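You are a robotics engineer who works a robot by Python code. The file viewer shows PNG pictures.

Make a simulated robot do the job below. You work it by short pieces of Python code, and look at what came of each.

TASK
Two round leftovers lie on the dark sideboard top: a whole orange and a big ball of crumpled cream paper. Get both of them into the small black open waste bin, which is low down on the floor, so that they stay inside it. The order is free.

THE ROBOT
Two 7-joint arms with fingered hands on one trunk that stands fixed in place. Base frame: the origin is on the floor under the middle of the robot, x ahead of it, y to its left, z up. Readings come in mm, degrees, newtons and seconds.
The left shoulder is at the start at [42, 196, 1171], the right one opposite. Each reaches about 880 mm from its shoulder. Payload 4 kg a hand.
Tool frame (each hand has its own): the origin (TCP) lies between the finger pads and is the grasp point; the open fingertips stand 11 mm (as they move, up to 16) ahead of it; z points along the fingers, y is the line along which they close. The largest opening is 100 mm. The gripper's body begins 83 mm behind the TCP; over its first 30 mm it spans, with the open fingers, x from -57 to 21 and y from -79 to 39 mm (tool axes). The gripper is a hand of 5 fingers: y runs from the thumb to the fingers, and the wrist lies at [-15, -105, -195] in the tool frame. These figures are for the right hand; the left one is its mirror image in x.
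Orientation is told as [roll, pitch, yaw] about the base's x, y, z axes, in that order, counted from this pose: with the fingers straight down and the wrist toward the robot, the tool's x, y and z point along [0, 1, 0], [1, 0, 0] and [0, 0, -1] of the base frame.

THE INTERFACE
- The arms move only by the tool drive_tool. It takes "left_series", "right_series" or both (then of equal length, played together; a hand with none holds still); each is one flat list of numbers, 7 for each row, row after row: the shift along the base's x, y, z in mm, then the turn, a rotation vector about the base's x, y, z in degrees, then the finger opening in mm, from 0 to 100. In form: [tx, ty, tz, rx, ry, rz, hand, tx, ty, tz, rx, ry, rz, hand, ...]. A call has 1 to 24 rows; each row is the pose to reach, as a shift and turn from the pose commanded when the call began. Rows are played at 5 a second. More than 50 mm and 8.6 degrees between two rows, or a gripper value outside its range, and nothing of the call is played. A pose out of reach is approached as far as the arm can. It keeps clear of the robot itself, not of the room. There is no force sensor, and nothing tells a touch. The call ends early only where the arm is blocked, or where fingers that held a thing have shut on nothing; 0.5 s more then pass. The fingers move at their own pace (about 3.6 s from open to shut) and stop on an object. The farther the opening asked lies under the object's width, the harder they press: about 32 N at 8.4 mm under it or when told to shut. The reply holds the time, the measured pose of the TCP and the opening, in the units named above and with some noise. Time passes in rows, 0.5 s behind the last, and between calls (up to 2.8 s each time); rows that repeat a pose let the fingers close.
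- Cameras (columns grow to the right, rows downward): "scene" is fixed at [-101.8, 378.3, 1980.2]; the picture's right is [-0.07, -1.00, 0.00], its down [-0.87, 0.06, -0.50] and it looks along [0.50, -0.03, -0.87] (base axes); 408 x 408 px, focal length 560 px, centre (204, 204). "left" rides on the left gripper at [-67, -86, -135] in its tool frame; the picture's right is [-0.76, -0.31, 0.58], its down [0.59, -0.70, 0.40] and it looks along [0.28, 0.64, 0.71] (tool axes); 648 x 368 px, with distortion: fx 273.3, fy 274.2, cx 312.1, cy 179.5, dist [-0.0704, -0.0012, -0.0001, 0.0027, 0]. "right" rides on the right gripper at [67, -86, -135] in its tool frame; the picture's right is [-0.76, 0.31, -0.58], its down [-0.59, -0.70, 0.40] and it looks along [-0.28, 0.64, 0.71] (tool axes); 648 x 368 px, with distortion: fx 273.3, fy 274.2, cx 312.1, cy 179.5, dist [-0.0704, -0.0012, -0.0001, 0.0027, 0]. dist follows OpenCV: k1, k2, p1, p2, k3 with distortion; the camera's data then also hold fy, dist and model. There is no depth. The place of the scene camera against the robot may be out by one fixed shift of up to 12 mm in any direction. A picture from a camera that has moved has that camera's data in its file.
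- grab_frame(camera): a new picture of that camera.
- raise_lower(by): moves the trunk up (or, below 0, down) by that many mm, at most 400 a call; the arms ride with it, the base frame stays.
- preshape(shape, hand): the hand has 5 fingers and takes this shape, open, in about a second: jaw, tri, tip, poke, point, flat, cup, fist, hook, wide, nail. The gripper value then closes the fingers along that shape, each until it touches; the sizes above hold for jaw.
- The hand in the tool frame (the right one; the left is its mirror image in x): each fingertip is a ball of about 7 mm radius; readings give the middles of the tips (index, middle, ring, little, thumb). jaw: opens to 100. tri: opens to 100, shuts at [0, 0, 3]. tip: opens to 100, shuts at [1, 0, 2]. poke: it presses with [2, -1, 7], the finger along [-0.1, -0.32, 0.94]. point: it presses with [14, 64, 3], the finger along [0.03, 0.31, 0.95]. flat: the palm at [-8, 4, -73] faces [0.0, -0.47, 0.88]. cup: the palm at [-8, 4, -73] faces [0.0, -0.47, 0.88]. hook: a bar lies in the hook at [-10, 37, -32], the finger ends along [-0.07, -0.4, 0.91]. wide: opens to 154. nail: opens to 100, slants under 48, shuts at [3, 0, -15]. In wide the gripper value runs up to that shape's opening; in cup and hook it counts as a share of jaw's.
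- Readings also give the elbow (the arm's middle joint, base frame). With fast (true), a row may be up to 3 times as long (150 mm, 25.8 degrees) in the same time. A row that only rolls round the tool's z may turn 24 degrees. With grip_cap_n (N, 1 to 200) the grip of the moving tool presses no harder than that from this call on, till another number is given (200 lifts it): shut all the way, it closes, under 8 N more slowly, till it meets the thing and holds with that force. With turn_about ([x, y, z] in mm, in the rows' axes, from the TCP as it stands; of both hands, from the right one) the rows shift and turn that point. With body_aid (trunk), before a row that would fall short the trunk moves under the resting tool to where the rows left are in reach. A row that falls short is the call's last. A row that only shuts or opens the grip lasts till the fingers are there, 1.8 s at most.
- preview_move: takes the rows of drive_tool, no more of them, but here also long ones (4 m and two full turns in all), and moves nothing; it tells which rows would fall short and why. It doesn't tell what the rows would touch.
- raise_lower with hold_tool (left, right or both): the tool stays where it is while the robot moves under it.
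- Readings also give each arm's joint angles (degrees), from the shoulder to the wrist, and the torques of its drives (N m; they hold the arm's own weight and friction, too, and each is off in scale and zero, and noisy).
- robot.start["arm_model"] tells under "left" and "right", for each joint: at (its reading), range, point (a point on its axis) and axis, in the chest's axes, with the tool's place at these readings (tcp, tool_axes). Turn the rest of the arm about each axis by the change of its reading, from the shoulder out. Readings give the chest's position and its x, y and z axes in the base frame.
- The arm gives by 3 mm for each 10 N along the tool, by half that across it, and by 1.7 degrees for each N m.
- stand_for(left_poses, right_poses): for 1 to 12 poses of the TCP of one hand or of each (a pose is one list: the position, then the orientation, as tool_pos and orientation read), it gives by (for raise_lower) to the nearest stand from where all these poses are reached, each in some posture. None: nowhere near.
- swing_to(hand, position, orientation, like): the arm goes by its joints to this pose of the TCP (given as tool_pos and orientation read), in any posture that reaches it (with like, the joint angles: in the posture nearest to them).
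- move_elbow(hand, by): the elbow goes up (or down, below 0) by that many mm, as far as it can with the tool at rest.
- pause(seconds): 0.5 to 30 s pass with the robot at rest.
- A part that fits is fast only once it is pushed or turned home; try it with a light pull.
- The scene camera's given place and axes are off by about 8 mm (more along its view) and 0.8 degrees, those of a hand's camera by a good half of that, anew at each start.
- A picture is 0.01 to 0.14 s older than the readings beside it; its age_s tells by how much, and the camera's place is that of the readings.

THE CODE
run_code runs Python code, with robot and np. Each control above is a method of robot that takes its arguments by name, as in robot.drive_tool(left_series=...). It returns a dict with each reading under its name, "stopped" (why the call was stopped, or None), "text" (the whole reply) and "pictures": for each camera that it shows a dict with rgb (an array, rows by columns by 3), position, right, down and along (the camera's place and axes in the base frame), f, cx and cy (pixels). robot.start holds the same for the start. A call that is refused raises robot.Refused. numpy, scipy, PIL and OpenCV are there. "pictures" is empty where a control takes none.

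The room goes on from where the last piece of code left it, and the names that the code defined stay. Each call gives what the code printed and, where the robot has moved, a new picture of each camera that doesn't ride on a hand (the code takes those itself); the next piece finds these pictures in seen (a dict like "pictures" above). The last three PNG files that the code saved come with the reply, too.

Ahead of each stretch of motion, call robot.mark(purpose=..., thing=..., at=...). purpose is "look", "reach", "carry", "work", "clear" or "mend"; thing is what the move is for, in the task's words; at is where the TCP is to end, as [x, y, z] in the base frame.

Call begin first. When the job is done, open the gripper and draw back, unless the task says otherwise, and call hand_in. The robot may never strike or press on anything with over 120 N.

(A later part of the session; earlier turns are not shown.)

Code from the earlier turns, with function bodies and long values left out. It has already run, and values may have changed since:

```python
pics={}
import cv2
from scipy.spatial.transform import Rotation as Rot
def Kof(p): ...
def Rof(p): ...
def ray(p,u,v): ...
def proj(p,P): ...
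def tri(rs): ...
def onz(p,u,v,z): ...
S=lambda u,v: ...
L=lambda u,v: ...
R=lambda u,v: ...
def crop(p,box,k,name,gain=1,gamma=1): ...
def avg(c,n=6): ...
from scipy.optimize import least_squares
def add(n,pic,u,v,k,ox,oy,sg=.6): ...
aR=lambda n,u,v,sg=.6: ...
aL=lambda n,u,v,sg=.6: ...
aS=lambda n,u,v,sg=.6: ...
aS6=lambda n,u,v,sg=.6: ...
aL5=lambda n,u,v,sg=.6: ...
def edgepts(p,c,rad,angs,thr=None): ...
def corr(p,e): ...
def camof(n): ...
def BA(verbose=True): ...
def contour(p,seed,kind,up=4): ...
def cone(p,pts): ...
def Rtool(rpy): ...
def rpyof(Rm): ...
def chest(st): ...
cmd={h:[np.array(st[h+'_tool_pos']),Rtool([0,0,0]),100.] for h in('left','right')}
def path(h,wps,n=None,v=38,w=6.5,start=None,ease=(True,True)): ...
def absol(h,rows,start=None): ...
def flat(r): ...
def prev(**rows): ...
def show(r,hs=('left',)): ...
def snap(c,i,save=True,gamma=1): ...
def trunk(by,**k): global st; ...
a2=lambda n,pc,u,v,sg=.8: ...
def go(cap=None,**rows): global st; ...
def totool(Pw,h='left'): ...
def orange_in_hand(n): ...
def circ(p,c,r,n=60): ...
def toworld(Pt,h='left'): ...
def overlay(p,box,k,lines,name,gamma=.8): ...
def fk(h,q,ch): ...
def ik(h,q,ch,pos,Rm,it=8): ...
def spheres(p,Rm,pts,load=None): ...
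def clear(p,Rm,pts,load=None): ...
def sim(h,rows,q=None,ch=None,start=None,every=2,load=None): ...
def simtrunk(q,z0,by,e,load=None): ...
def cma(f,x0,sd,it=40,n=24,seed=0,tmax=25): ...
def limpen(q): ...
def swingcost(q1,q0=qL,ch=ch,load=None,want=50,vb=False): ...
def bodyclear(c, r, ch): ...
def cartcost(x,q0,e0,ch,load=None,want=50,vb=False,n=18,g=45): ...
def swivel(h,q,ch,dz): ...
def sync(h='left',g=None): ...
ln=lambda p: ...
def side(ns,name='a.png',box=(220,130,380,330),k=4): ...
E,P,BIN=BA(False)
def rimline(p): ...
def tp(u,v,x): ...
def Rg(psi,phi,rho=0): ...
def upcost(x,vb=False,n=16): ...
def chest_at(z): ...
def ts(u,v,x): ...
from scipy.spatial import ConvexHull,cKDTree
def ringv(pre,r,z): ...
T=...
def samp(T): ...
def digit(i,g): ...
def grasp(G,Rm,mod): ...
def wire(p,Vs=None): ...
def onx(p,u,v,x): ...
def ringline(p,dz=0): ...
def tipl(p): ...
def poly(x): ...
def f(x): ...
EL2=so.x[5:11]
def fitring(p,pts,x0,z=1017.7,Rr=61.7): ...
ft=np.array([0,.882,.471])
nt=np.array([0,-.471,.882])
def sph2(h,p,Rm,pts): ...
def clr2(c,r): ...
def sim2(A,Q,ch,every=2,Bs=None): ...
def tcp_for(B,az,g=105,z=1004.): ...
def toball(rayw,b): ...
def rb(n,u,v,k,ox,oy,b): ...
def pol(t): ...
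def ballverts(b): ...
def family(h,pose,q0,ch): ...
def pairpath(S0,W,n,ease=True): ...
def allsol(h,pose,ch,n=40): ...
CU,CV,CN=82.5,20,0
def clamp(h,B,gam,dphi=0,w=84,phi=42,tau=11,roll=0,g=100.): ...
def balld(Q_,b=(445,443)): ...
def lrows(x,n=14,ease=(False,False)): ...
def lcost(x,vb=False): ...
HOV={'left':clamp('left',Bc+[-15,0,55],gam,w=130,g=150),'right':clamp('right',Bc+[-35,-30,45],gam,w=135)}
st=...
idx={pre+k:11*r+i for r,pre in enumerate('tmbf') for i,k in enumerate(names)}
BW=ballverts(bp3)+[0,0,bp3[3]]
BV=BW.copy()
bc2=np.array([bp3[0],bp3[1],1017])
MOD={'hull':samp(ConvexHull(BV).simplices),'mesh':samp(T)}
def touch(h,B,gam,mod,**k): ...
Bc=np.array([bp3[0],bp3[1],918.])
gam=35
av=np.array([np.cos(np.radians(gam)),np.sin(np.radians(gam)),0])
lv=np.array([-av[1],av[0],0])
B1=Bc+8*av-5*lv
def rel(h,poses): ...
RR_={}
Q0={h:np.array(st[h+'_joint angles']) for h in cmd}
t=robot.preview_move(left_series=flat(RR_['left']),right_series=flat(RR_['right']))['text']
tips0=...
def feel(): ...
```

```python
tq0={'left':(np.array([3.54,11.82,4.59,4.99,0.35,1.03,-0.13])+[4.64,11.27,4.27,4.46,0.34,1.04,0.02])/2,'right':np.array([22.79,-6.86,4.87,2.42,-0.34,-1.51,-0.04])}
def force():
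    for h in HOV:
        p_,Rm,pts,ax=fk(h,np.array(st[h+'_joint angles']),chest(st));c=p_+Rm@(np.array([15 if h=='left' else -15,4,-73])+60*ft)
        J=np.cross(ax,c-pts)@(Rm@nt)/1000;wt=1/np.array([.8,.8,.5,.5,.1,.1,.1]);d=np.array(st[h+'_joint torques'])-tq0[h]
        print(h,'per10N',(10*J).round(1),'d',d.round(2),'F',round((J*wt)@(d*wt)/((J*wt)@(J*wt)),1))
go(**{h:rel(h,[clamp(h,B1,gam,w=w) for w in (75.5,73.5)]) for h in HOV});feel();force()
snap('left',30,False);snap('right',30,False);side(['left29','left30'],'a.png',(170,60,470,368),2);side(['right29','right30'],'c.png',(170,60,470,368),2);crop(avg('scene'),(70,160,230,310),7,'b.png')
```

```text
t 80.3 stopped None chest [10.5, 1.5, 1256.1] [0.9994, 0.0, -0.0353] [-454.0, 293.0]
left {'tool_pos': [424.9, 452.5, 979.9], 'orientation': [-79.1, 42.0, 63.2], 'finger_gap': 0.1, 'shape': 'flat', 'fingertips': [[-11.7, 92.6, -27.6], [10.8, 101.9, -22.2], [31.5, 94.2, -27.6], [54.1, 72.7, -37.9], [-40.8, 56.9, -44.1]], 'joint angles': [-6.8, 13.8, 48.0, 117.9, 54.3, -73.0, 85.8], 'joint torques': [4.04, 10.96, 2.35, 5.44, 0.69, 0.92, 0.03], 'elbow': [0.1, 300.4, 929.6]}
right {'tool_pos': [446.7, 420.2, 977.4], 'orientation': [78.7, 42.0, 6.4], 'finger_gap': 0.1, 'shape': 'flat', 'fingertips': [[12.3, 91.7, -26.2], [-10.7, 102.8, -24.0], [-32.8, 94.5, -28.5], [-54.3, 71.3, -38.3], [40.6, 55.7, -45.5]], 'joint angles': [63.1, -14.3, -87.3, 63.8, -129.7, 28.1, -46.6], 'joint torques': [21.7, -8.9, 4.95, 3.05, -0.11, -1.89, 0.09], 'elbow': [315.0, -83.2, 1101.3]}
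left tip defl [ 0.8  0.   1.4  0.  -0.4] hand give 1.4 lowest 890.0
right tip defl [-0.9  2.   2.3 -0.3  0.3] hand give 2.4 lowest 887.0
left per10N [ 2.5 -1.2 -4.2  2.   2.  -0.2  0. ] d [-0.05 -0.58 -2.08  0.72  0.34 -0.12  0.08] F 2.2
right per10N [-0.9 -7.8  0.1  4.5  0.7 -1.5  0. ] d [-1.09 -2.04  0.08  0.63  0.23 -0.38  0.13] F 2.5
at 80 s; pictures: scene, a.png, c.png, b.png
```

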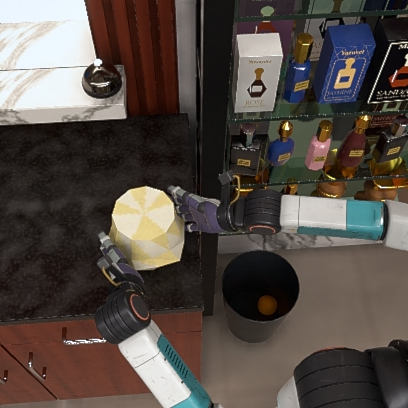

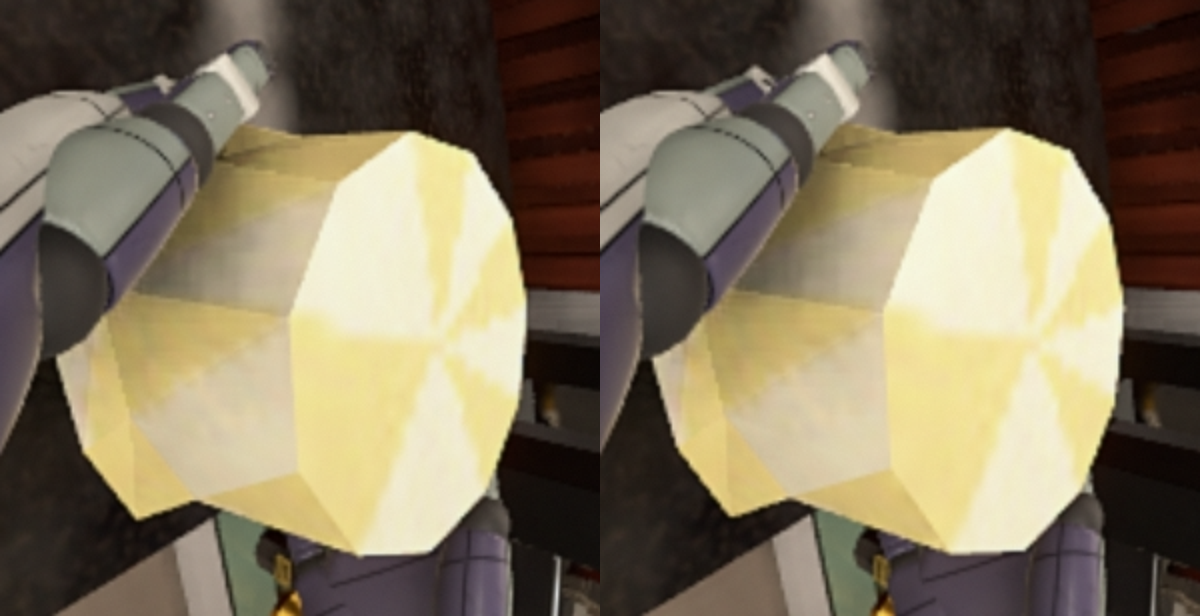

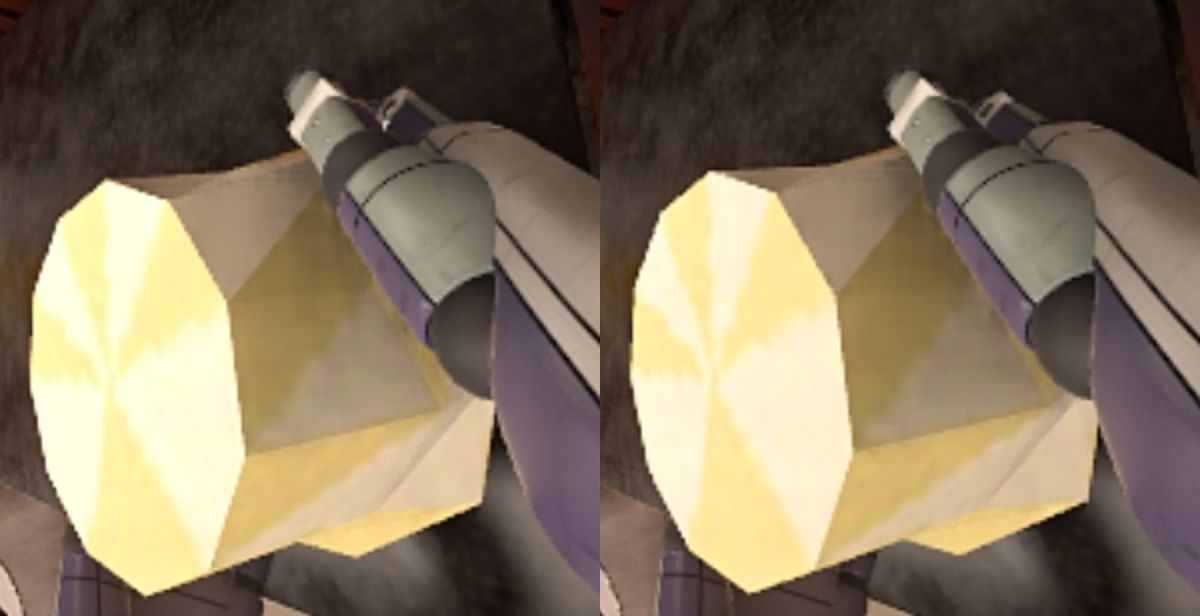

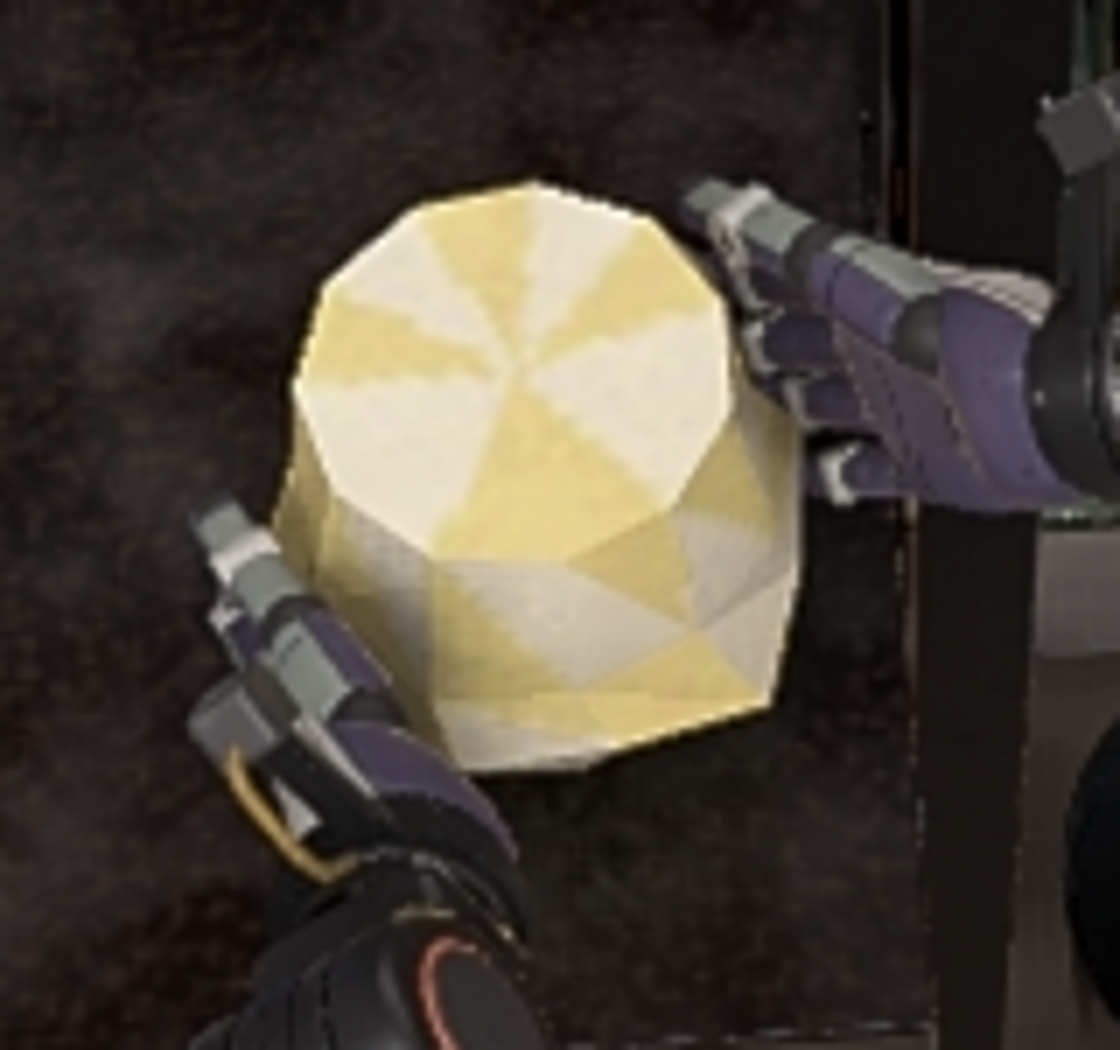

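```python
WQ=69.
robot.mark(purpose='carry',thing='ball of crumpled cream paper',at=[530,150,430])
SS=pairpath([*B1,gam,0,0],[[*(B1+[-2,-3,22]),gam,0,0],[*(B1+[-6,-18,45]),gam,0,0]],7)
go(**{h:rel(h,[clamp(h,B1,gam,w=w) for w in (71,WQ)]+[clamp(h,s_[:3],s_[3],s_[4],w=WQ) for s_ in SS]) for h in HOV});feel();force();Snow=SS[-1]
snap('left',31,False);snap('right',31,False);side(['left30','left31'],'a.png',(170,60,470,368),2);side(['right30','right31'],'c.png',(170,60,470,368),2);crop(avg('scene'),(70,160,230,310),7,'b.png')
```

```text
t 82.6 stopped None chest [10.6, 1.6, 1255.5] [0.9994, 0.0001, -0.0356] [-454.0, 293.0]
left {'tool_pos': [421.0, 430.6, 1025.0], 'orientation': [-78.8, 41.9, 63.4], 'finger_gap': 93.1, 'shape': 'flat', 'fingertips': [[-12.7, 91.7, -26.2], [10.6, 101.8, -22.8], [31.4, 93.1, -25.8], [54.1, 72.7, -37.9], [-40.8, 56.9, -44.1]], 'joint angles': [-5.8, 15.2, 47.6, 126.0, 52.1, -78.6, 93.8], 'joint torques': [4.35, 10.46, 1.9, 4.48, 1.32, 0.93, -0.02], 'elbow': [6.3, 306.4, 931.0]}
right {'tool_pos': [439.2, 405.8, 1022.6], 'orientation': [78.3, 42.1, 6.0], 'finger_gap': 0.1, 'shape': 'flat', 'fingertips': [[12.6, 92.2, -26.8], [-10.5, 103.0, -23.5], [-33.0, 94.7, -27.1], [-54.3, 71.3, -38.3], [40.6, 55.7, -45.5]], 'joint angles': [68.6, -10.2, -87.7, 74.2, -132.0, 33.1, -37.3], 'joint torques': [22.87, -9.11, 5.99, 2.5, 0.11, -2.64, -0.04], 'elbow': [336.4, -105.5, 1124.5]}
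left tip defl [-0.9  0.5 -0.7  0.  -0.4] hand give 1.6 lowest 935.0
right tip defl [-0.1  1.7  1.2 -0.3  0.3] hand give 3.3 lowest 932.0
left per10N [ 2.2 -1.  -4.   1.9  2.1  0.1  0. ] d [ 0.26 -1.08 -2.53 -0.24  0.98 -0.11  0.04] F 4.6
right per10N [-0.7 -7.5  0.4  4.3  0.7 -1.7  0. ] d [ 0.08 -2.25  1.12  0.08  0.45 -1.13  0.  ] F 5.1
at 83 s; pictures: scene, a.png, c.png, b.png
```

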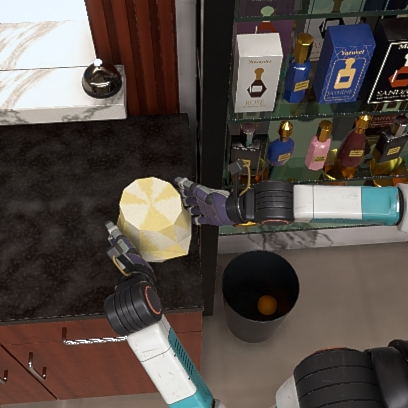

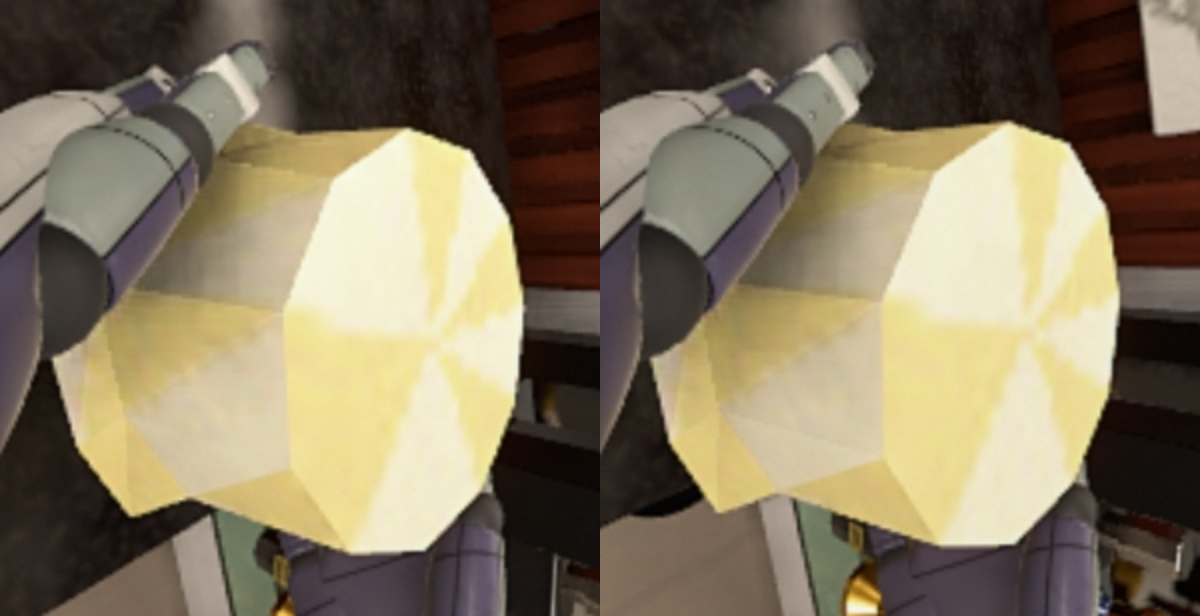

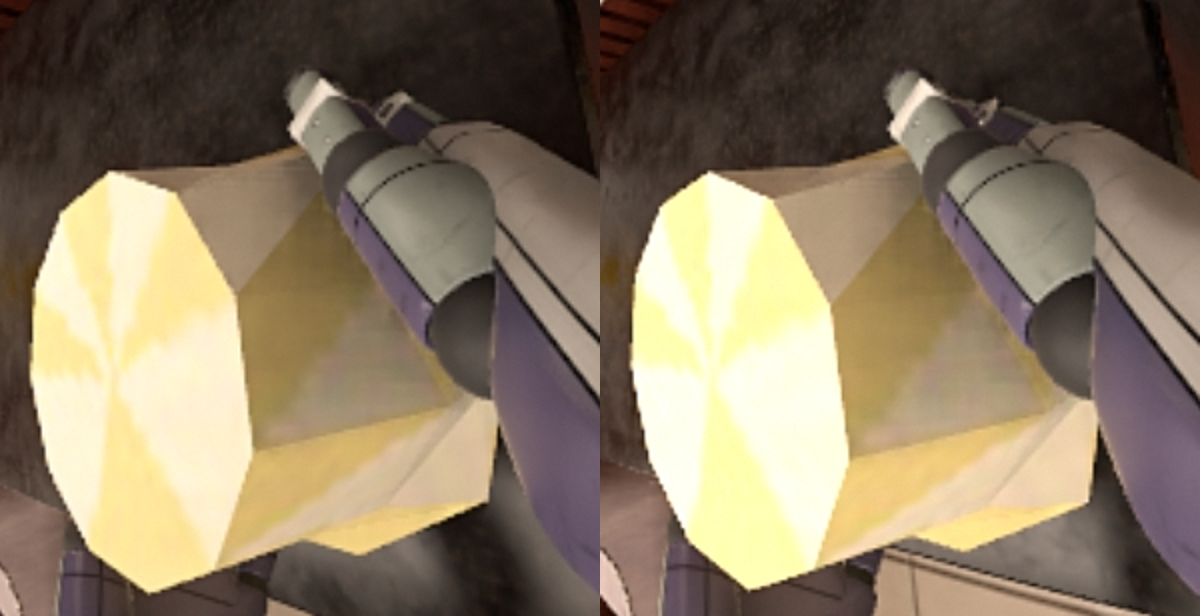

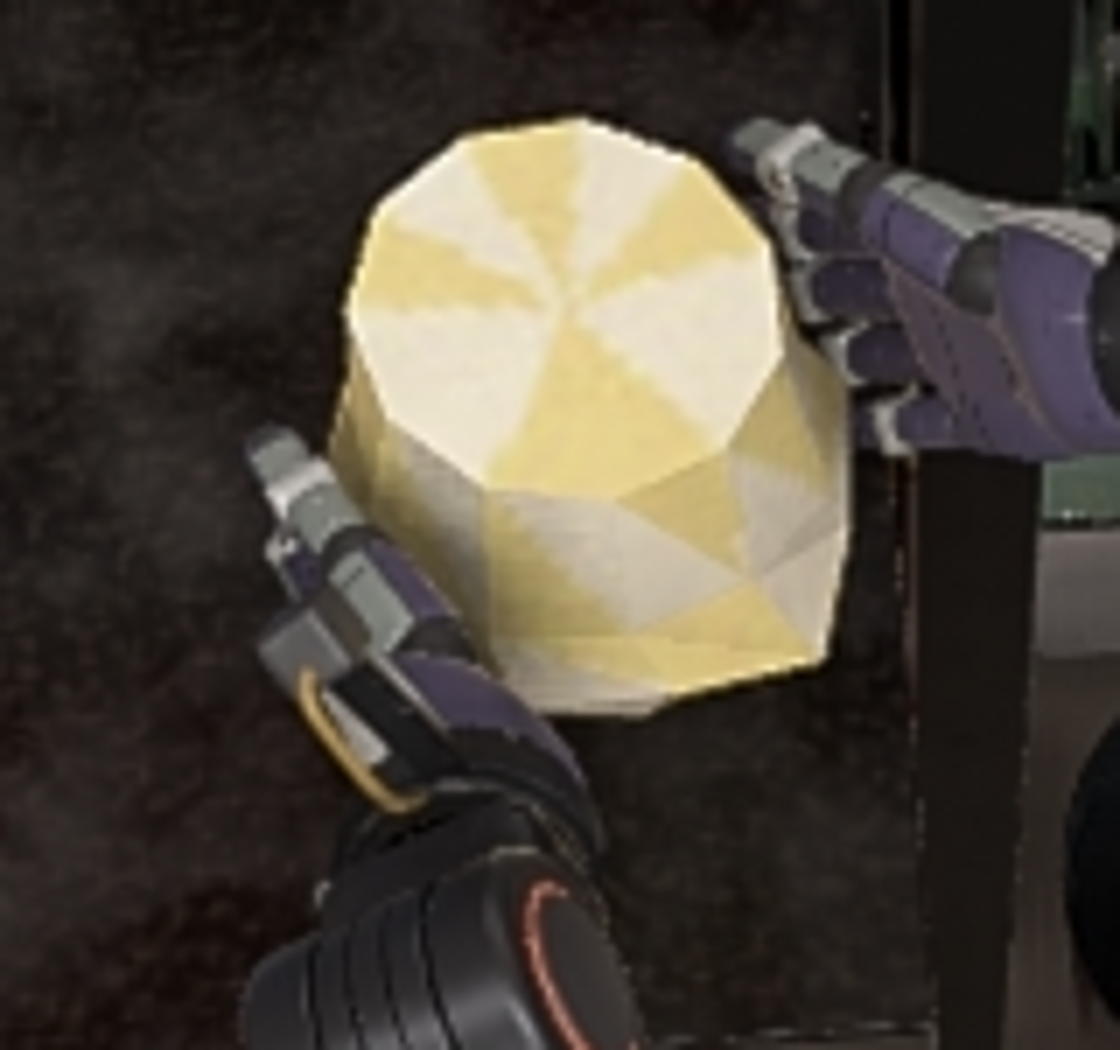

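```python
def chest_at(z):
    zs=[962,1061,1172,1256];return np.array([np.interp(z,zs,[78,46.8,23,10.5]),1,z]),Rot.from_euler('y',np.interp(z,zs,[15.18,9.03,4.3,2.02]),degrees=True).as_matrix()
WQ=68.
def ballc(s_): return s_[:3]+Rot.from_euler('xyz',[s_[5],s_[4],s_[3]],degrees=True).apply([-8,3,22])
Q0={h:np.array(st[h+'_joint angles']) for h in cmd}
def plan(x,n=12):
    w=np.c_[np.reshape(x[:15],(3,5)),np.zeros(3)];S1=pairpath(Snow,list(w),n,ease=False);z0=st['chest position'][2]
    seq=[(s_,z0) for s_ in S1]+[(w[-1]+[0,0,-285*k,0,0,0],z0-285*k) for k in (.33,.66,1)]
    fin=np.array([0,0,372,x[15],x[16],0.]);fin[:2]=BIN[:2]-ballc(fin)[:2]
    return seq+[(seq[-1][0]+(fin-seq[-1][0])*k,z0-285) for k in (.5,1)]
def pcost(x,vb=False):
    c=0;Q=dict(Q0);seq=plan(x)
    for s_,z in seq:
        ch=chest_at(z);line=f'{s_.round()}'
        for h in HOV:
            p_,Rm,_=clamp(h,s_[:3],s_[3],s_[4],w=WQ);q,e,pts=ik(h,Q[h],ch,p_,Rm,8);cl=clr2(*sph2(h,p_,Rm,pts))
            c+=max(0,50-cl[0])**2+2*limpen(q)+5*e*e+.08*np.sum((q-Q[h])**2)+max(0,32-abs(q[5]))**2+max(0,50-q[3])**2;Q[h]=q
            line+=f' | {q.round()} {pts[3].round()} {cl[:3]}'
        b=clr2(ballc(s_)[None],np.array([90.]));c+=max(0,(22 if b[2]=='side' and s_[1]>300 else 45)-b[0])**2
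        if vb:print(line,b[::2])
    D=np.diff([Snow]+[s_ for s_,z in seq],axis=0)
    return c+.003*np.sum(D[:,:3]**2)+.6*np.sum(D[:,3:]**2)+max(0,700-x[12])**2+max(0,x[12]-740)**2+max(0,x[16]-20)**2
x0=[452,250,965,25,2, 445,130,860,18,8, 430,120,700,18,15, 20,15]
b6=cma(pcost,x0,[8,20,8,5,3, 10,20,20,5,4, 15,20,10,5,4, 5,4],it=100,n=18,tmax=40);print(b6[0],b6[1].round());pcost(b6[1],True)
```

```text
1423.7532708274896 [449. 254. 988.  19.  16. 443. 191. 875.  19.  26. 443. 108. 715.  15.
  23.  13.   9.]
[450. 382. 976.  30.   4.   0.] | [ -4.  17.  43. 130.  53. -85.  99.] [ 18. 317. 932.] (66, 19, 'side') | [  68.   -3.  -84.   87. -137.   43.  -28.] [ 343. -147. 1120.] (57, 18, 'post') (31, 'side')
[450. 337. 984.  25.   7.   0.] | [ -2.  19.  38. 132.  54. -91. 104.] [ 33. 324. 935.] (74, 19, 'side') | [  68.    3.  -82.   96. -138.   50.  -21.] [ 347. -182. 1120.] (61, 18, 'post') (39, 'side')
[450. 298. 987.  21.  11.   0.] | [  1.  20.  33. 134.  54. -95. 109.] [ 49. 328. 937.] (76, 19, 'side') | [  68.    8.  -81.  102. -137.   55.  -18.] [ 347. -211. 1122.] (67, 18, 'rack') (45, 'post')
[449. 265. 988.  19.  14.   0.] | [  4.  20.  28. 135.  52. -99. 114.] [ 66. 328. 938.] (78, 19, 'side') | [  69.   12.  -80.  105. -133.   57.  -17.] [ 347. -236. 1126.] (70, 18, 'rack') (44, 'post')
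[449. 240. 981.  19.  18.   0.] | [   5.   19.   24.  135.   50. -101.  119.] [ 76. 322. 938.] (78, 19, 'side') | [  69.   15.  -79.  106. -127.   58.  -19.] [ 345. -256. 1129.] (71, 18, 'rack') (46, 'rack')
[446. 220. 946.  19.  22.   0.] | [   3.   17.   20.  133.   47. -100.  119.] [ 67. 308. 931.] (63, 19, 'side') | [  67.   18.  -80.  105. -124.   56.  -22.] [ 338. -270. 1119.] (74, 18, 'rack') (47, 'rack')
[444. 202. 899.  19.  26.   0.] | [  0.  14.  16. 130.  43. -96. 117.] [ 48. 290. 924.] (52, 18, 'side') | [  64.   19.  -82.  102. -122.   53.  -26.] [ 327. -281. 1102.] (71, 11, 'rack') (48, 'rack')
[443. 183. 860.  19.  26.   0.] | [ -3.  11.  13. 127.  39. -90. 115.] [ 29. 272. 919.] (66, 16, 'side') | [  61.   22.  -84.  101. -122.   49.  -29.] [ 314. -294. 1087.] (70, 11, 'rack') (49, 'rack')
[443. 164. 824.  19.  26.   0.] | [ -6.   9.  10. 124.  36. -84. 112.] [ 14. 256. 916.] (77, 14, 'side') | [  58.   24.  -85.   99. -124.   45.  -31.] [ 301. -307. 1074.] (71, 11, 'rack') (49, 'rack')
[443. 146. 788.  18.  26.   0.] | [ -8.   7.   7. 119.  34. -78. 108.] [  2. 242. 915.] (79, 13, 'side') | [  55.   26.  -87.   97. -126.   41.  -33.] [ 287. -318. 1061.] (74, 11, 'rack') (49, 'rack')
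[443. 127. 752.  17.  25.   0.] | [ -9.   5.   5. 114.  32. -71. 105.] [ -6. 230. 914.] (73, 10, 'side') | [  51.   27.  -87.   94. -128.   36.  -35.] [ 272. -326. 1048.] (79, 11, 'rack') (49, 'rack')
[443. 108. 715.  15.  23.   0.] | [-10.   4.   3. 108.  32. -64. 100.] [-12. 221. 914.] (67, 10, 'side') | [  47.   28.  -88.   91. -131.   30.  -36.] [ 256. -332. 1034.] (82, 18, 'rack') (50, 'rack')
[443. 108. 621.  15.  23.   0.] | [-10.   4.   3. 111.  32. -64. 100.] [-12. 221. 821.] (60, 10, 'side') | [  48.   30.  -86.   94. -135.   32.  -34.] [ 260. -338.  932.] (83, 18, 'rack') (50, 'rack')
[443. 108. 527.  15.  23.   0.] | [ -9.   4.   3. 114.  32. -63. 100.] [-13. 221. 730.] (60, 10, 'side') | [  49.   31.  -84.   97. -139.   34.  -32.] [ 266. -344.  828.] (87, 11, 'rack') (68, 'rack')
[443. 108. 430.  15.  23.   0.] | [ -8.   4.   3. 118.  32. -62. 100.] [-12. 222. 639.] (60, 10, 'side') | [  50.   32.  -82.  102. -145.   37.  -30.] [ 274. -352.  717.] (87, 11, 'rack') (124, 'post')
[508. 120. 401.  14.  16.   0.] | [ -1.   6.   2. 104.  37. -51.  91.] [ 33. 232. 629.] (51, 10, 'side') | [  50.   26.  -81.   88. -148.   26.  -34.] [ 283. -321.  706.] (53, 11, 'rack') (81, 'post')
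[573. 132. 372.  13.   9.   0.] | [  8.   8.  -1.  87.  46. -38.  78.] [ 87. 247. 625.] (41, 10, 'side') | [  51.   18.  -82.   69. -149.   13.  -38.] [ 297. -275.  699.] (43, 11, 'rack') (53, 'post')
at 83 s; pictures: none, as the robot has not moved
```

```python
def plan(x,n=12,dz=335):
    w=np.c_[np.reshape(x[:15],(3,5)),np.zeros(3)];S1=pairpath(Snow,list(w),n,ease=False);z0=st['chest position'][2]
    seq=[(s_,z0) for s_ in S1]+[(w[-1]+[0,0,-dz*k,0,0,0],z0-dz*k) for k in (.33,.66,1)]
    fin=np.array([0,0,366,x[15],x[16],0.]);fin[:2]=BIN[:2]-ballc(fin)[:2]-[4,0]
    return seq+[(seq[-1][0]+(fin-seq[-1][0])*k,z0-dz) for k in (.5,1)]
def chest_at(z):
    zs=[900,962,1061,1172,1256];return np.array([np.interp(z,zs,[102,78,46.8,23,10.5]),1,z]),Rot.from_euler('y',np.interp(z,zs,[20,15.18,9.03,4.3,2.02]),degrees=True).as_matrix()
xx=np.array([452,255,982,19,10, 447,175,880,16,18, 440,112,745,15,18, 18,14.]);pcost(xx,True)
s_=plan(xx)[-1][0]
SS=pairpath(Snow,list(np.c_[xx[:15].reshape(3,5),np.zeros(3)]),24)
RC={h:rel(h,[clamp(h,s_[:3],s_[3],s_[4],w=WQ) for s_ in SS]) for h in HOV};prev(**RC)
```

```text
[451. 388. 973.  30.   2.   0.] | [ -5.  16.  44. 130.  52. -83.  97.] [ 14. 310. 930.] (63, 19, 'side') | [  68.   -3.  -85.   86. -138.   41.  -29.] [ 341. -144. 1116.] (56, 18, 'post') (27, 'side')
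[452. 347. 978.  26.   4.   0.] | [ -4.  16.  40. 132.  52. -87. 101.] [ 22. 311. 930.] (68, 19, 'side') | [  67.    2.  -83.   95. -141.   47.  -23.] [ 343. -178. 1111.] (58, 18, 'post') (33, 'side')
[452. 309. 981.  23.   6.   0.] | [ -2.  16.  35. 135.  52. -90. 104.] [ 31. 311. 930.] (71, 19, 'side') | [  66.    7.  -82.  101. -142.   52.  -19.] [ 342. -208. 1109.] (63, 18, 'rack') (40, 'side')
[452. 275. 982.  20.   8.   0.] | [ -0.  16.  31. 136.  51. -92. 107.] [ 42. 309. 929.] (71, 19, 'side') | [  66.   12.  -81.  106. -141.   55.  -17.] [ 340. -235. 1110.] (66, 18, 'rack') (43, 'post')
[452. 246. 980.  19.  11.   0.] | [  1.  16.  26. 137.  48. -95. 111.] [ 52. 304. 929.] (75, 19, 'side') | [  66.   16.  -80.  110. -139.   56.  -16.] [ 337. -259. 1112.] (68, 18, 'rack') (46, 'rack')
[451. 220. 958.  17.  14.   0.] | [  1.  14.  22. 136.  45. -95. 111.] [ 50. 292. 925.] (70, 19, 'side') | [  65.   19.  -80.  111. -137.   55.  -16.] [ 329. -280. 1106.] (70, 18, 'rack') (45, 'rack')
[449. 197. 921.  17.  17.   0.] | [ -2.  12.  18. 134.  42. -92. 110.] [ 36. 275. 920.] (66, 18, 'side') | [  62.   22.  -82.  110. -136.   53.  -18.] [ 317. -298. 1094.] (73, 18, 'rack') (46, 'rack')
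[447. 177. 883.  16.  18.   0.] | [ -5.   9.  14. 131.  39. -87. 107.] [ 19. 258. 916.] (77, 18, 'side') | [  59.   25.  -83.  109. -138.   49.  -19.] [ 303. -314. 1081.] (76, 18, 'rack') (47, 'rack')
[445. 158. 850.  16.  18.   0.] | [ -8.   6.  11. 128.  36. -81. 105.] [  2. 241. 915.] (91, 14, 'side') | [  56.   28.  -84.  108. -140.   45.  -20.] [ 288. -328. 1069.] (78, 18, 'rack') (49, 'rack')
[444. 141. 816.  15.  18.   0.] | [-10.   4.   9. 125.  33. -76. 102.] [-13. 227. 915.] (91, 13, 'side') | [  53.   30.  -86.  106. -142.   41.  -22.] [ 274. -338. 1058.] (80, 18, 'rack') (51, 'rack')
[442. 125. 781.  15.  18.   0.] | [-12.   2.   7. 120.  32. -70.  99.] [-23. 215. 915.] (87, 10, 'side') | [  50.   31.  -87.  103. -144.   36.  -23.] [ 262. -345. 1048.] (82, 18, 'rack') (53, 'rack')
[440. 112. 745.  15.  18.   0.] | [-13.   1.   5. 115.  31. -64.  96.] [-30. 205. 916.] (76, 10, 'side') | [  47.   31.  -88.   98. -145.   31.  -25.] [ 251. -347. 1038.] (84, 18, 'rack') (55, 'rack')
[440. 112. 634.  15.  18.   0.] | [-13.   1.   5. 117.  31. -63.  95.] [-31. 205. 808.] (60, 10, 'side') | [  48.   32.  -86.  102. -148.   33.  -24.] [ 256. -353.  918.] (84, 18, 'rack') (55, 'rack')
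[440. 112. 524.  15.  18.   0.] | [-12.   1.   5. 121.  32. -62.  95.] [-31. 205. 703.] (60, 10, 'side') | [  49.   33.  -84.  106. -152.   36.  -23.] [ 263. -359.  794.] (101, 21, 'rack') (74, 'rack')
[440. 112. 410.  15.  18.   0.] | [-11.   1.   6. 125.  33. -60.  94.] [-31. 206. 602.] (60, 10, 'side') | [  50.   35.  -81.  112. -158.   40.  -22.] [ 273. -366.  662.] (110, 11, 'rack') (125, 'post')
[504. 122. 388.  16.  16.   0.] | [ -2.   1.   6. 115.  32. -57.  93.] [ 23. 207. 582.] (56, 10, 'side') | [  57.   30.  -84.   98. -149.   31.  -29.] [ 309. -341.  672.] (57, 11, 'rack') (81, 'post')
[567. 131. 366.  18.  14.   0.] | [  8.   1.   5. 102.  33. -52.  91.] [ 78. 208. 572.] (53, 10, 'side') | [  66.   24.  -92.   81. -135.   19.  -38.] [ 352. -305.  693.] (34, 11, 'rack') (53, 'post')
every row is in reach
left fingertips at the last pose, as now bent (base frame): [[456.0, 191.0, 747.0], [443.0, 184.0, 726.0], [422.0, 174.0, 724.0], [392.0, 167.0, 733.0], [459.0, 199.0, 795.0]]
right fingertips at the last pose, as now bent (base frame): [[493.0, 54.0, 745.0], [478.0, 53.0, 724.0], [455.0, 49.0, 722.0], [424.0, 41.0, 732.0], [499.0, 47.0, 794.0]]
at 83 s; pictures: scene
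```

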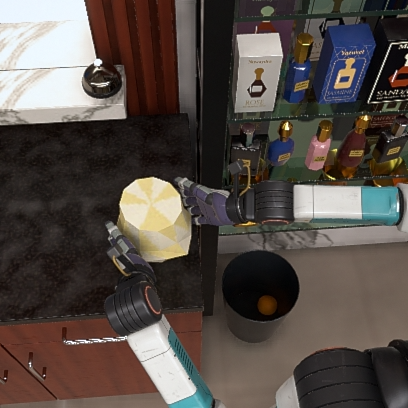

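```python
SS=pairpath(Snow,[[452,255,984,20,12,0],[446,182,880,18,20,0],[440,120,715,18,21,0]],24)
RC={h:rel(h,[clamp(h,s_[:3],s_[3],s_[4],w=WQ) for s_ in SS]) for h in HOV}
Q=sim2({h:absol(h,RC[h]) for h in HOV},Q0,chest(st),5,[ballc(s_) for s_ in SS])
t=robot.preview_move(left_series=flat(RC['left']),right_series=flat(RC['right']))['text'];print(t[:200])
def look(i,j):
    snap('left',j,False);snap('right',j,False);side([f'left{i}',f'left{j}'],'a.png',(170,60,470,368),2);side([f'right{i}',f'right{j}'],'c.png',(170,60,470,368),2);crop(avg('scene'),(160,170,408,408),5,'b.png')
if t.startswith('every row'):
    go(**RC);Snow=SS[-1];feel();look(31,32)
```

```text
0  | l [ 423.  422. 1026.] q[ -5.  15.  47. 127.  52. -79.  95.] e0 elb[  8. 308. 930.] (55, 20, 'side', 176) | r [ 437.  401. 1026.] q[  69.   -9.  -87.   76. -133.   34.  -36.] e0 elb[ 337. -111. 1123.] (55, 20, 'side', 107) mutual 115 ball(19, 'side')
5  | l [ 431.  321. 1046.] q[ -2.  17.  36. 134.  52. -91. 105.] e1 elb[ 34. 315. 931.] (72, 19, 'side', 162) | r [ 441.  298. 1046.] q[  68.    6.  -82.   99. -139.   51.  -21.] e0 elb[ 345. -201. 1116.] (61, 18, 'post', 113) mutual 115 ball(40, 'side')
10  | l [ 439.  237. 1033.] q[  2.  16.  22. 137.  46. -97. 115.] e0 elb[ 59. 301. 928.] (72, 19, 'side', 138) | r [ 447.  214. 1033.] q[  67.   18.  -80.  109. -132.   55.  -18.] e0 elb[ 337. -272. 1118.] (68, 18, 'rack', 100) mutual 115 ball(45, 'rack')
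15  | l [439. 182. 923.] q[ -7.   8.  12. 129.  36. -84. 109.] e1 elb[  8. 251. 915.] (79, 16, 'side', 124) | r [447. 158. 923.] q[  59.   26.  -85.  105. -133.   46.  -24.] e1 elb[ 301. -315. 1080.] (76, 18, 'rack', 90) mutual 115 ball(49, 'rack')
20  | l [436. 141. 818.] q[-12.   2.   6. 116.  30. -67. 101.] e1 elb[-25. 214. 915.] (72, 10, 'side', 72) | r [443. 117. 818.] q[  51.   28.  -90.   96. -134.   32.  -32.] e1 elb[ 270. -331. 1049.] (80, 18, 'rack', 92) mutual 115 ball(52, 'rack')
23  | l [435. 131. 781.] q[-13.   1.   5. 110.  30. -61.  98.] e0 elb[-27. 207. 915.] (63, 10, 'side', 63) | r [442. 108. 781.] q[  49.   28.  -92.   90. -133.   27.  -35.] e0 elb[ 264. -327. 1039.] (81, 18, 'rack', 93) mutual 115 ball(54, 'rack')
every row is in reach
left fingertips at the last pose, as now bent (base frame): [[452.0, 199.0, 715.0], [438.0, 191.0, 695.0], [418.0, 181.0, 694.0], [389.0, 173.0, 705.0], [457.0, 209.0, 763.0]]
ri
t 88.0 stopped None chest [11.8, 0.0, 1257.4] [0.9994, 0.0001, -0.0351] [-454.0, 293.0]
left {'tool_pos': [435.1, 132.3, 781.0], 'orientation': [-59.7, 59.2, 61.3], 'finger_gap': 0.0, 'shape': 'flat', 'fingertips': [[-12.7, 91.7, -26.2], [10.6, 101.8, -22.8], [33.4, 93.9, -27.4], [54.1, 72.7, -37.9], [-40.6, 55.9, -44.8]], 'joint angles': [-12.8, 13.5, -4.3, 109.7, 31.6, -53.9, 111.1], 'joint torques': [5.5, 4.53, 3.07, 5.92, 0.03, 0.9, 0.07], 'elbow': [-23.9, 275.9, 927.2]}
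right {'tool_pos': [440.8, 107.8, 778.5], 'orientation': [59.8, 59.2, -25.0], 'finger_gap': 0.1, 'shape': 'flat', 'fingertips': [[12.6, 92.2, -26.8], [-11.2, 101.7, -23.3], [-32.7, 92.8, -25.5], [-56.0, 72.3, -38.0], [40.6, 55.7, -45.5]], 'joint angles': [50.3, 27.1, -93.4, 89.4, -133.6, 25.8, -33.7], 'joint torques': [19.37, -1.36, 5.31, 2.25, -0.24, -1.3, 0.06], 'elbow': [268.4, -323.9, 1045.1]}
left tip defl [-0.9  0.5  1.1  0.  -0.2] hand give 0.9 lowest 686.0
right tip defl [-0.1  0.9 -1.1 -0.1  0.3] hand give 0.1 lowest 684.0
at 88 s; pictures: scene, a.png, c.png, b.png
```

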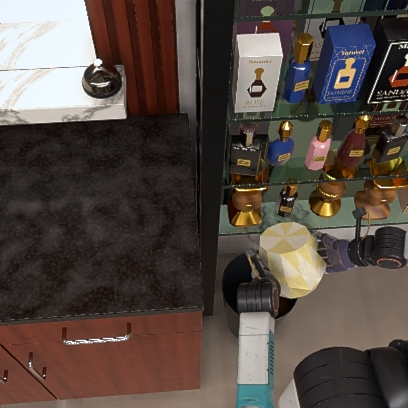

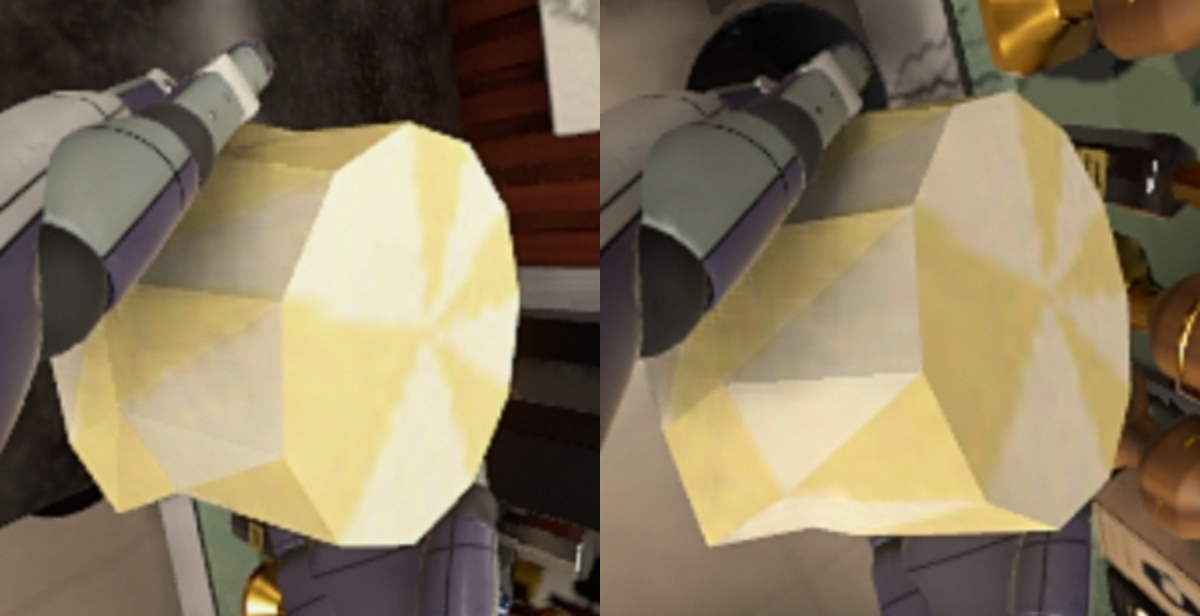

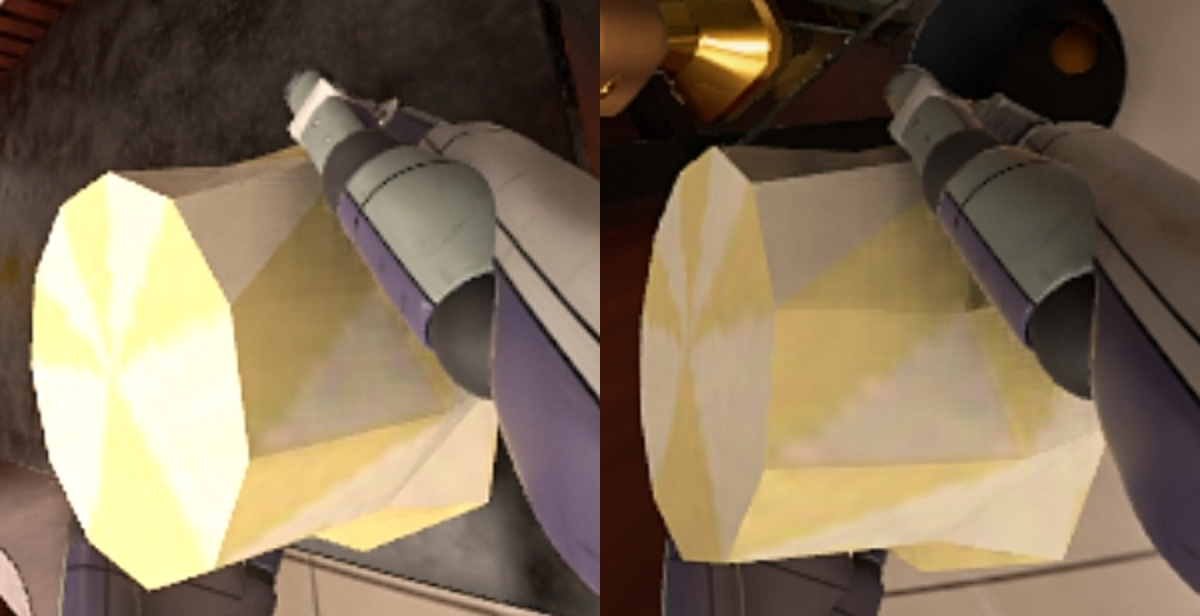

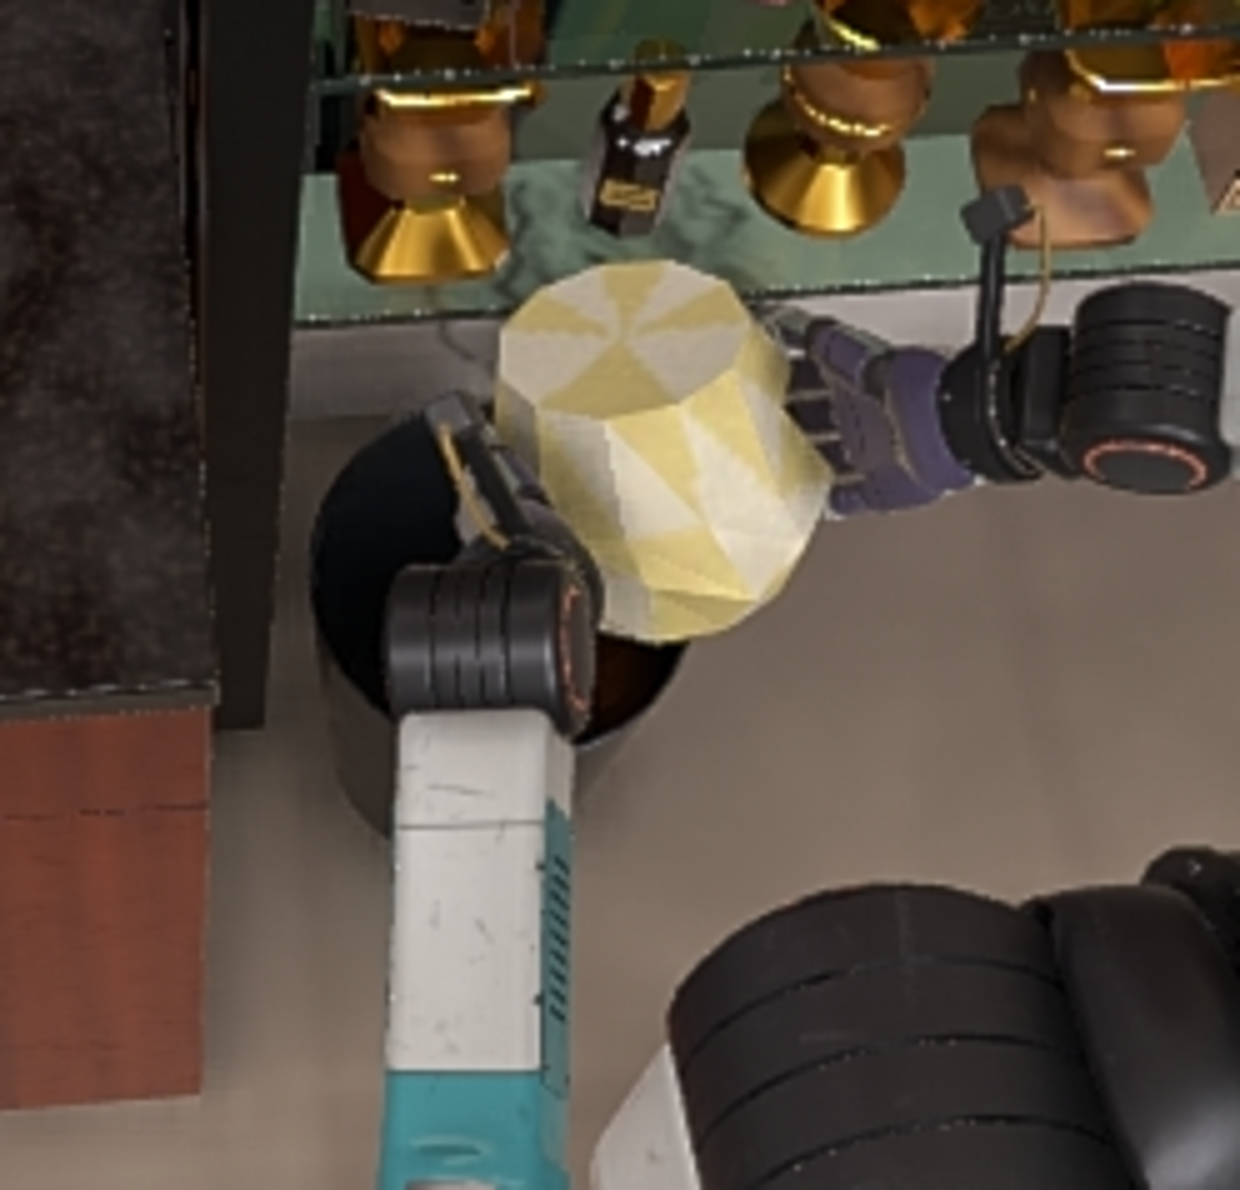

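```python
ps=corr(avg('scene'),E['scene']);pl=corr(snap('left',33,False),EL2);pr=snap('right',33,False)
print('change since last picture',[np.abs(cv2.GaussianBlur(pics[c+'33']['rgb'],(0,0),1.5).astype(float)-cv2.GaussianBlur(pics[c+'32']['rgb'],(0,0),1.5)).mean() for c in('left','right')])
OL={'t5':(412,92),'t4':(350,108),'t3':(313,205),'t2':(322,372),'t1':(385,498),'t0':(455,530),'m1':(182,495),'m2':(128,382),'b1':(110,547),'b2':(65,428)}
OR={'t8':(118,146),'t-2':(152,183),'t-1':(177,307),'t0':(167,468),'t1':(128,563),'m-1':(370,312),'m0':(428,458),'b1':(463,560),'b0':(503,432)}
OS={'t3':(540,405),'t2':(605,420),'t1':(677,404),'t0':(738,362),'t-1':(755,318),'t-2':(728,280),'t8':(672,260),'t7':(600,266),'t6':(535,295),'t5':(500,333),'m1':(705,520),'m2':(628,542),'b1':(755,598),'b2':(642,590),'b-1':(828,475)}
BLoc=(BW-B1)@Rot.from_euler('z',35,degrees=True).as_matrix()   # in the pair frame as first clasped
def Rpair(s_): return Rot.from_euler('xyz',[s_[5],s_[4],s_[3]],degrees=True).as_matrix()
def bworld(x,s_): return (BLoc@Rot.from_rotvec(x[3:6],degrees=True).as_matrix().T+x[:3])@Rpair(s_).T+s_[:3]
def f(x):
    Vw=bworld(x,Snow);r=[]
    for cam,O,k,o,wt in((pl,OL,2,[169.5,59.5],.6),(pr,OR,2,[169.5,59.5],.6),(ps,OS,5,[159.5,169.5],1.2)):
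        for n,q in O.items():r+=list((proj(cam,Vw[idx[n]])[0]-(np.array(q)/k+o))*wt)
    return r
s_=least_squares(f,np.zeros(6),loss='soft_l1');XB=s_.x;print(XB.round(1),np.abs(s_.fun).mean())
Vw=bworld(XB,Snow)
def wire2(p,Vs): return [(proj(p,np.vstack([Vs[11*r:11*r+11],Vs[11*r]])),c) for r,c in ((0,'blue'),(2,'red'))]+[(circ(p,t,7),'lime') for h in HOV for t in toworld(st[h+'_fingertips'],h)]
overlay(pl,(170,60,470,368),3,wire2(pl,Vw),'a.png');overlay(pr,(170,60,470,368),3,wire2(pr,Vw),'c.png');overlay(ps,(220,190,380,320),7,wire2(ps,Vw),'b.png')
def contacts(x,**k):
    global BV,bc2
    BV=BLoc@Rot.from_rotvec(x[3:6],degrees=True).as_matrix().T+x[:3]+[0,0,918];bc2=BV.mean(0);MOD['hull']=samp(ConvexHull(BV).simplices);MOD['mesh']=samp(T)
    for mod in MOD:
        for h in HOV:print(mod,h,[(o[0],o[1],o[3],o[5]-918,o[7],o[8]) for o in touch(h,np.array([0,0,918.]),0,mod,**k)[0]])
contacts(np.zeros(6));print();contacts(XB)
```

```text
change since last picture [np.float64(9.811511730631597), np.float64(8.046768764537484)]
[-11.1  -1.9   5.3  -3.8   9.7 -11.5] 1.6946561205802482
hull left [(0, 83.5, 22, 22, -5, 8), (1, 86.0, -5, 16, -4, 5), (2, 86.0, -20, 6, 13, 22), (3, 77.0, -27, -19, 15, 25), (4, 66.5, 24, 59, -12, -15)]
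hull right [(0, 79.5, 7, 32, 0, -3), (1, 83.0, -8, 18, 0, -4), (2, 87.0, -20, 4, -9, 7), (3, 74.0, -42, -1, 28, 24), (4, 65.5, 20, 60, -30, -22)]
mesh left [(0, 83.5, 22, 22, -4, 8), (1, 86.0, -5, 16, -3, 5), (2, 86.0, -20, 6, 13, 22), (3, 77.0, -27, -19, 15, 25), (4, 62.0, -8, 75, -13, -12)]
mesh right [(0, 78.0, 19, 25, -2, 7), (1, 81.5, 8, 6, -10, 7), (2, 87.0, -20, 4, -11, 4), (3, 74.0, -42, -1, 28, 24), (4, 65.5, 20, 60, -30, -22)]

hull left [(0, 78.0, 25, 18, -13, -9), (1, 86.0, -5, 15, -12, -7), (2, 85.0, -28, 15, 10, 22), (3, 79.5, -55, 15, 10, 24), (4, 68.0, 4, 70, -12, -9)]
hull right [(0, 78.0, -3, 40, -1, 5), (1, 81.0, -5, 16, -7, 5), (2, 80.5, -34, 18, 2, 4), (3, 74.5, -51, 10, 25, 29), (4, 65.0, 4, 68, -21, -21)]
mesh left [(0, 78.0, 28, 17, -13, 1), (1, 86.0, -5, 15, -12, -7), (2, 85.0, -28, 15, 11, 22), (3, 79.5, -55, 15, 10, 24), (4, 67.0, 8, 68, -22, -3)]
mesh right [(0, 78.0, -3, 40, -1, 5), (1, 81.0, -5, 16, -7, 3), (2, 80.5, -34, 18, 2, 4), (3, 74.5, -51, 10, 25, 29), (4, 65.0, 4, 68, -21, -22)]
at 88 s; pictures: a.png, c.png, b.png
```

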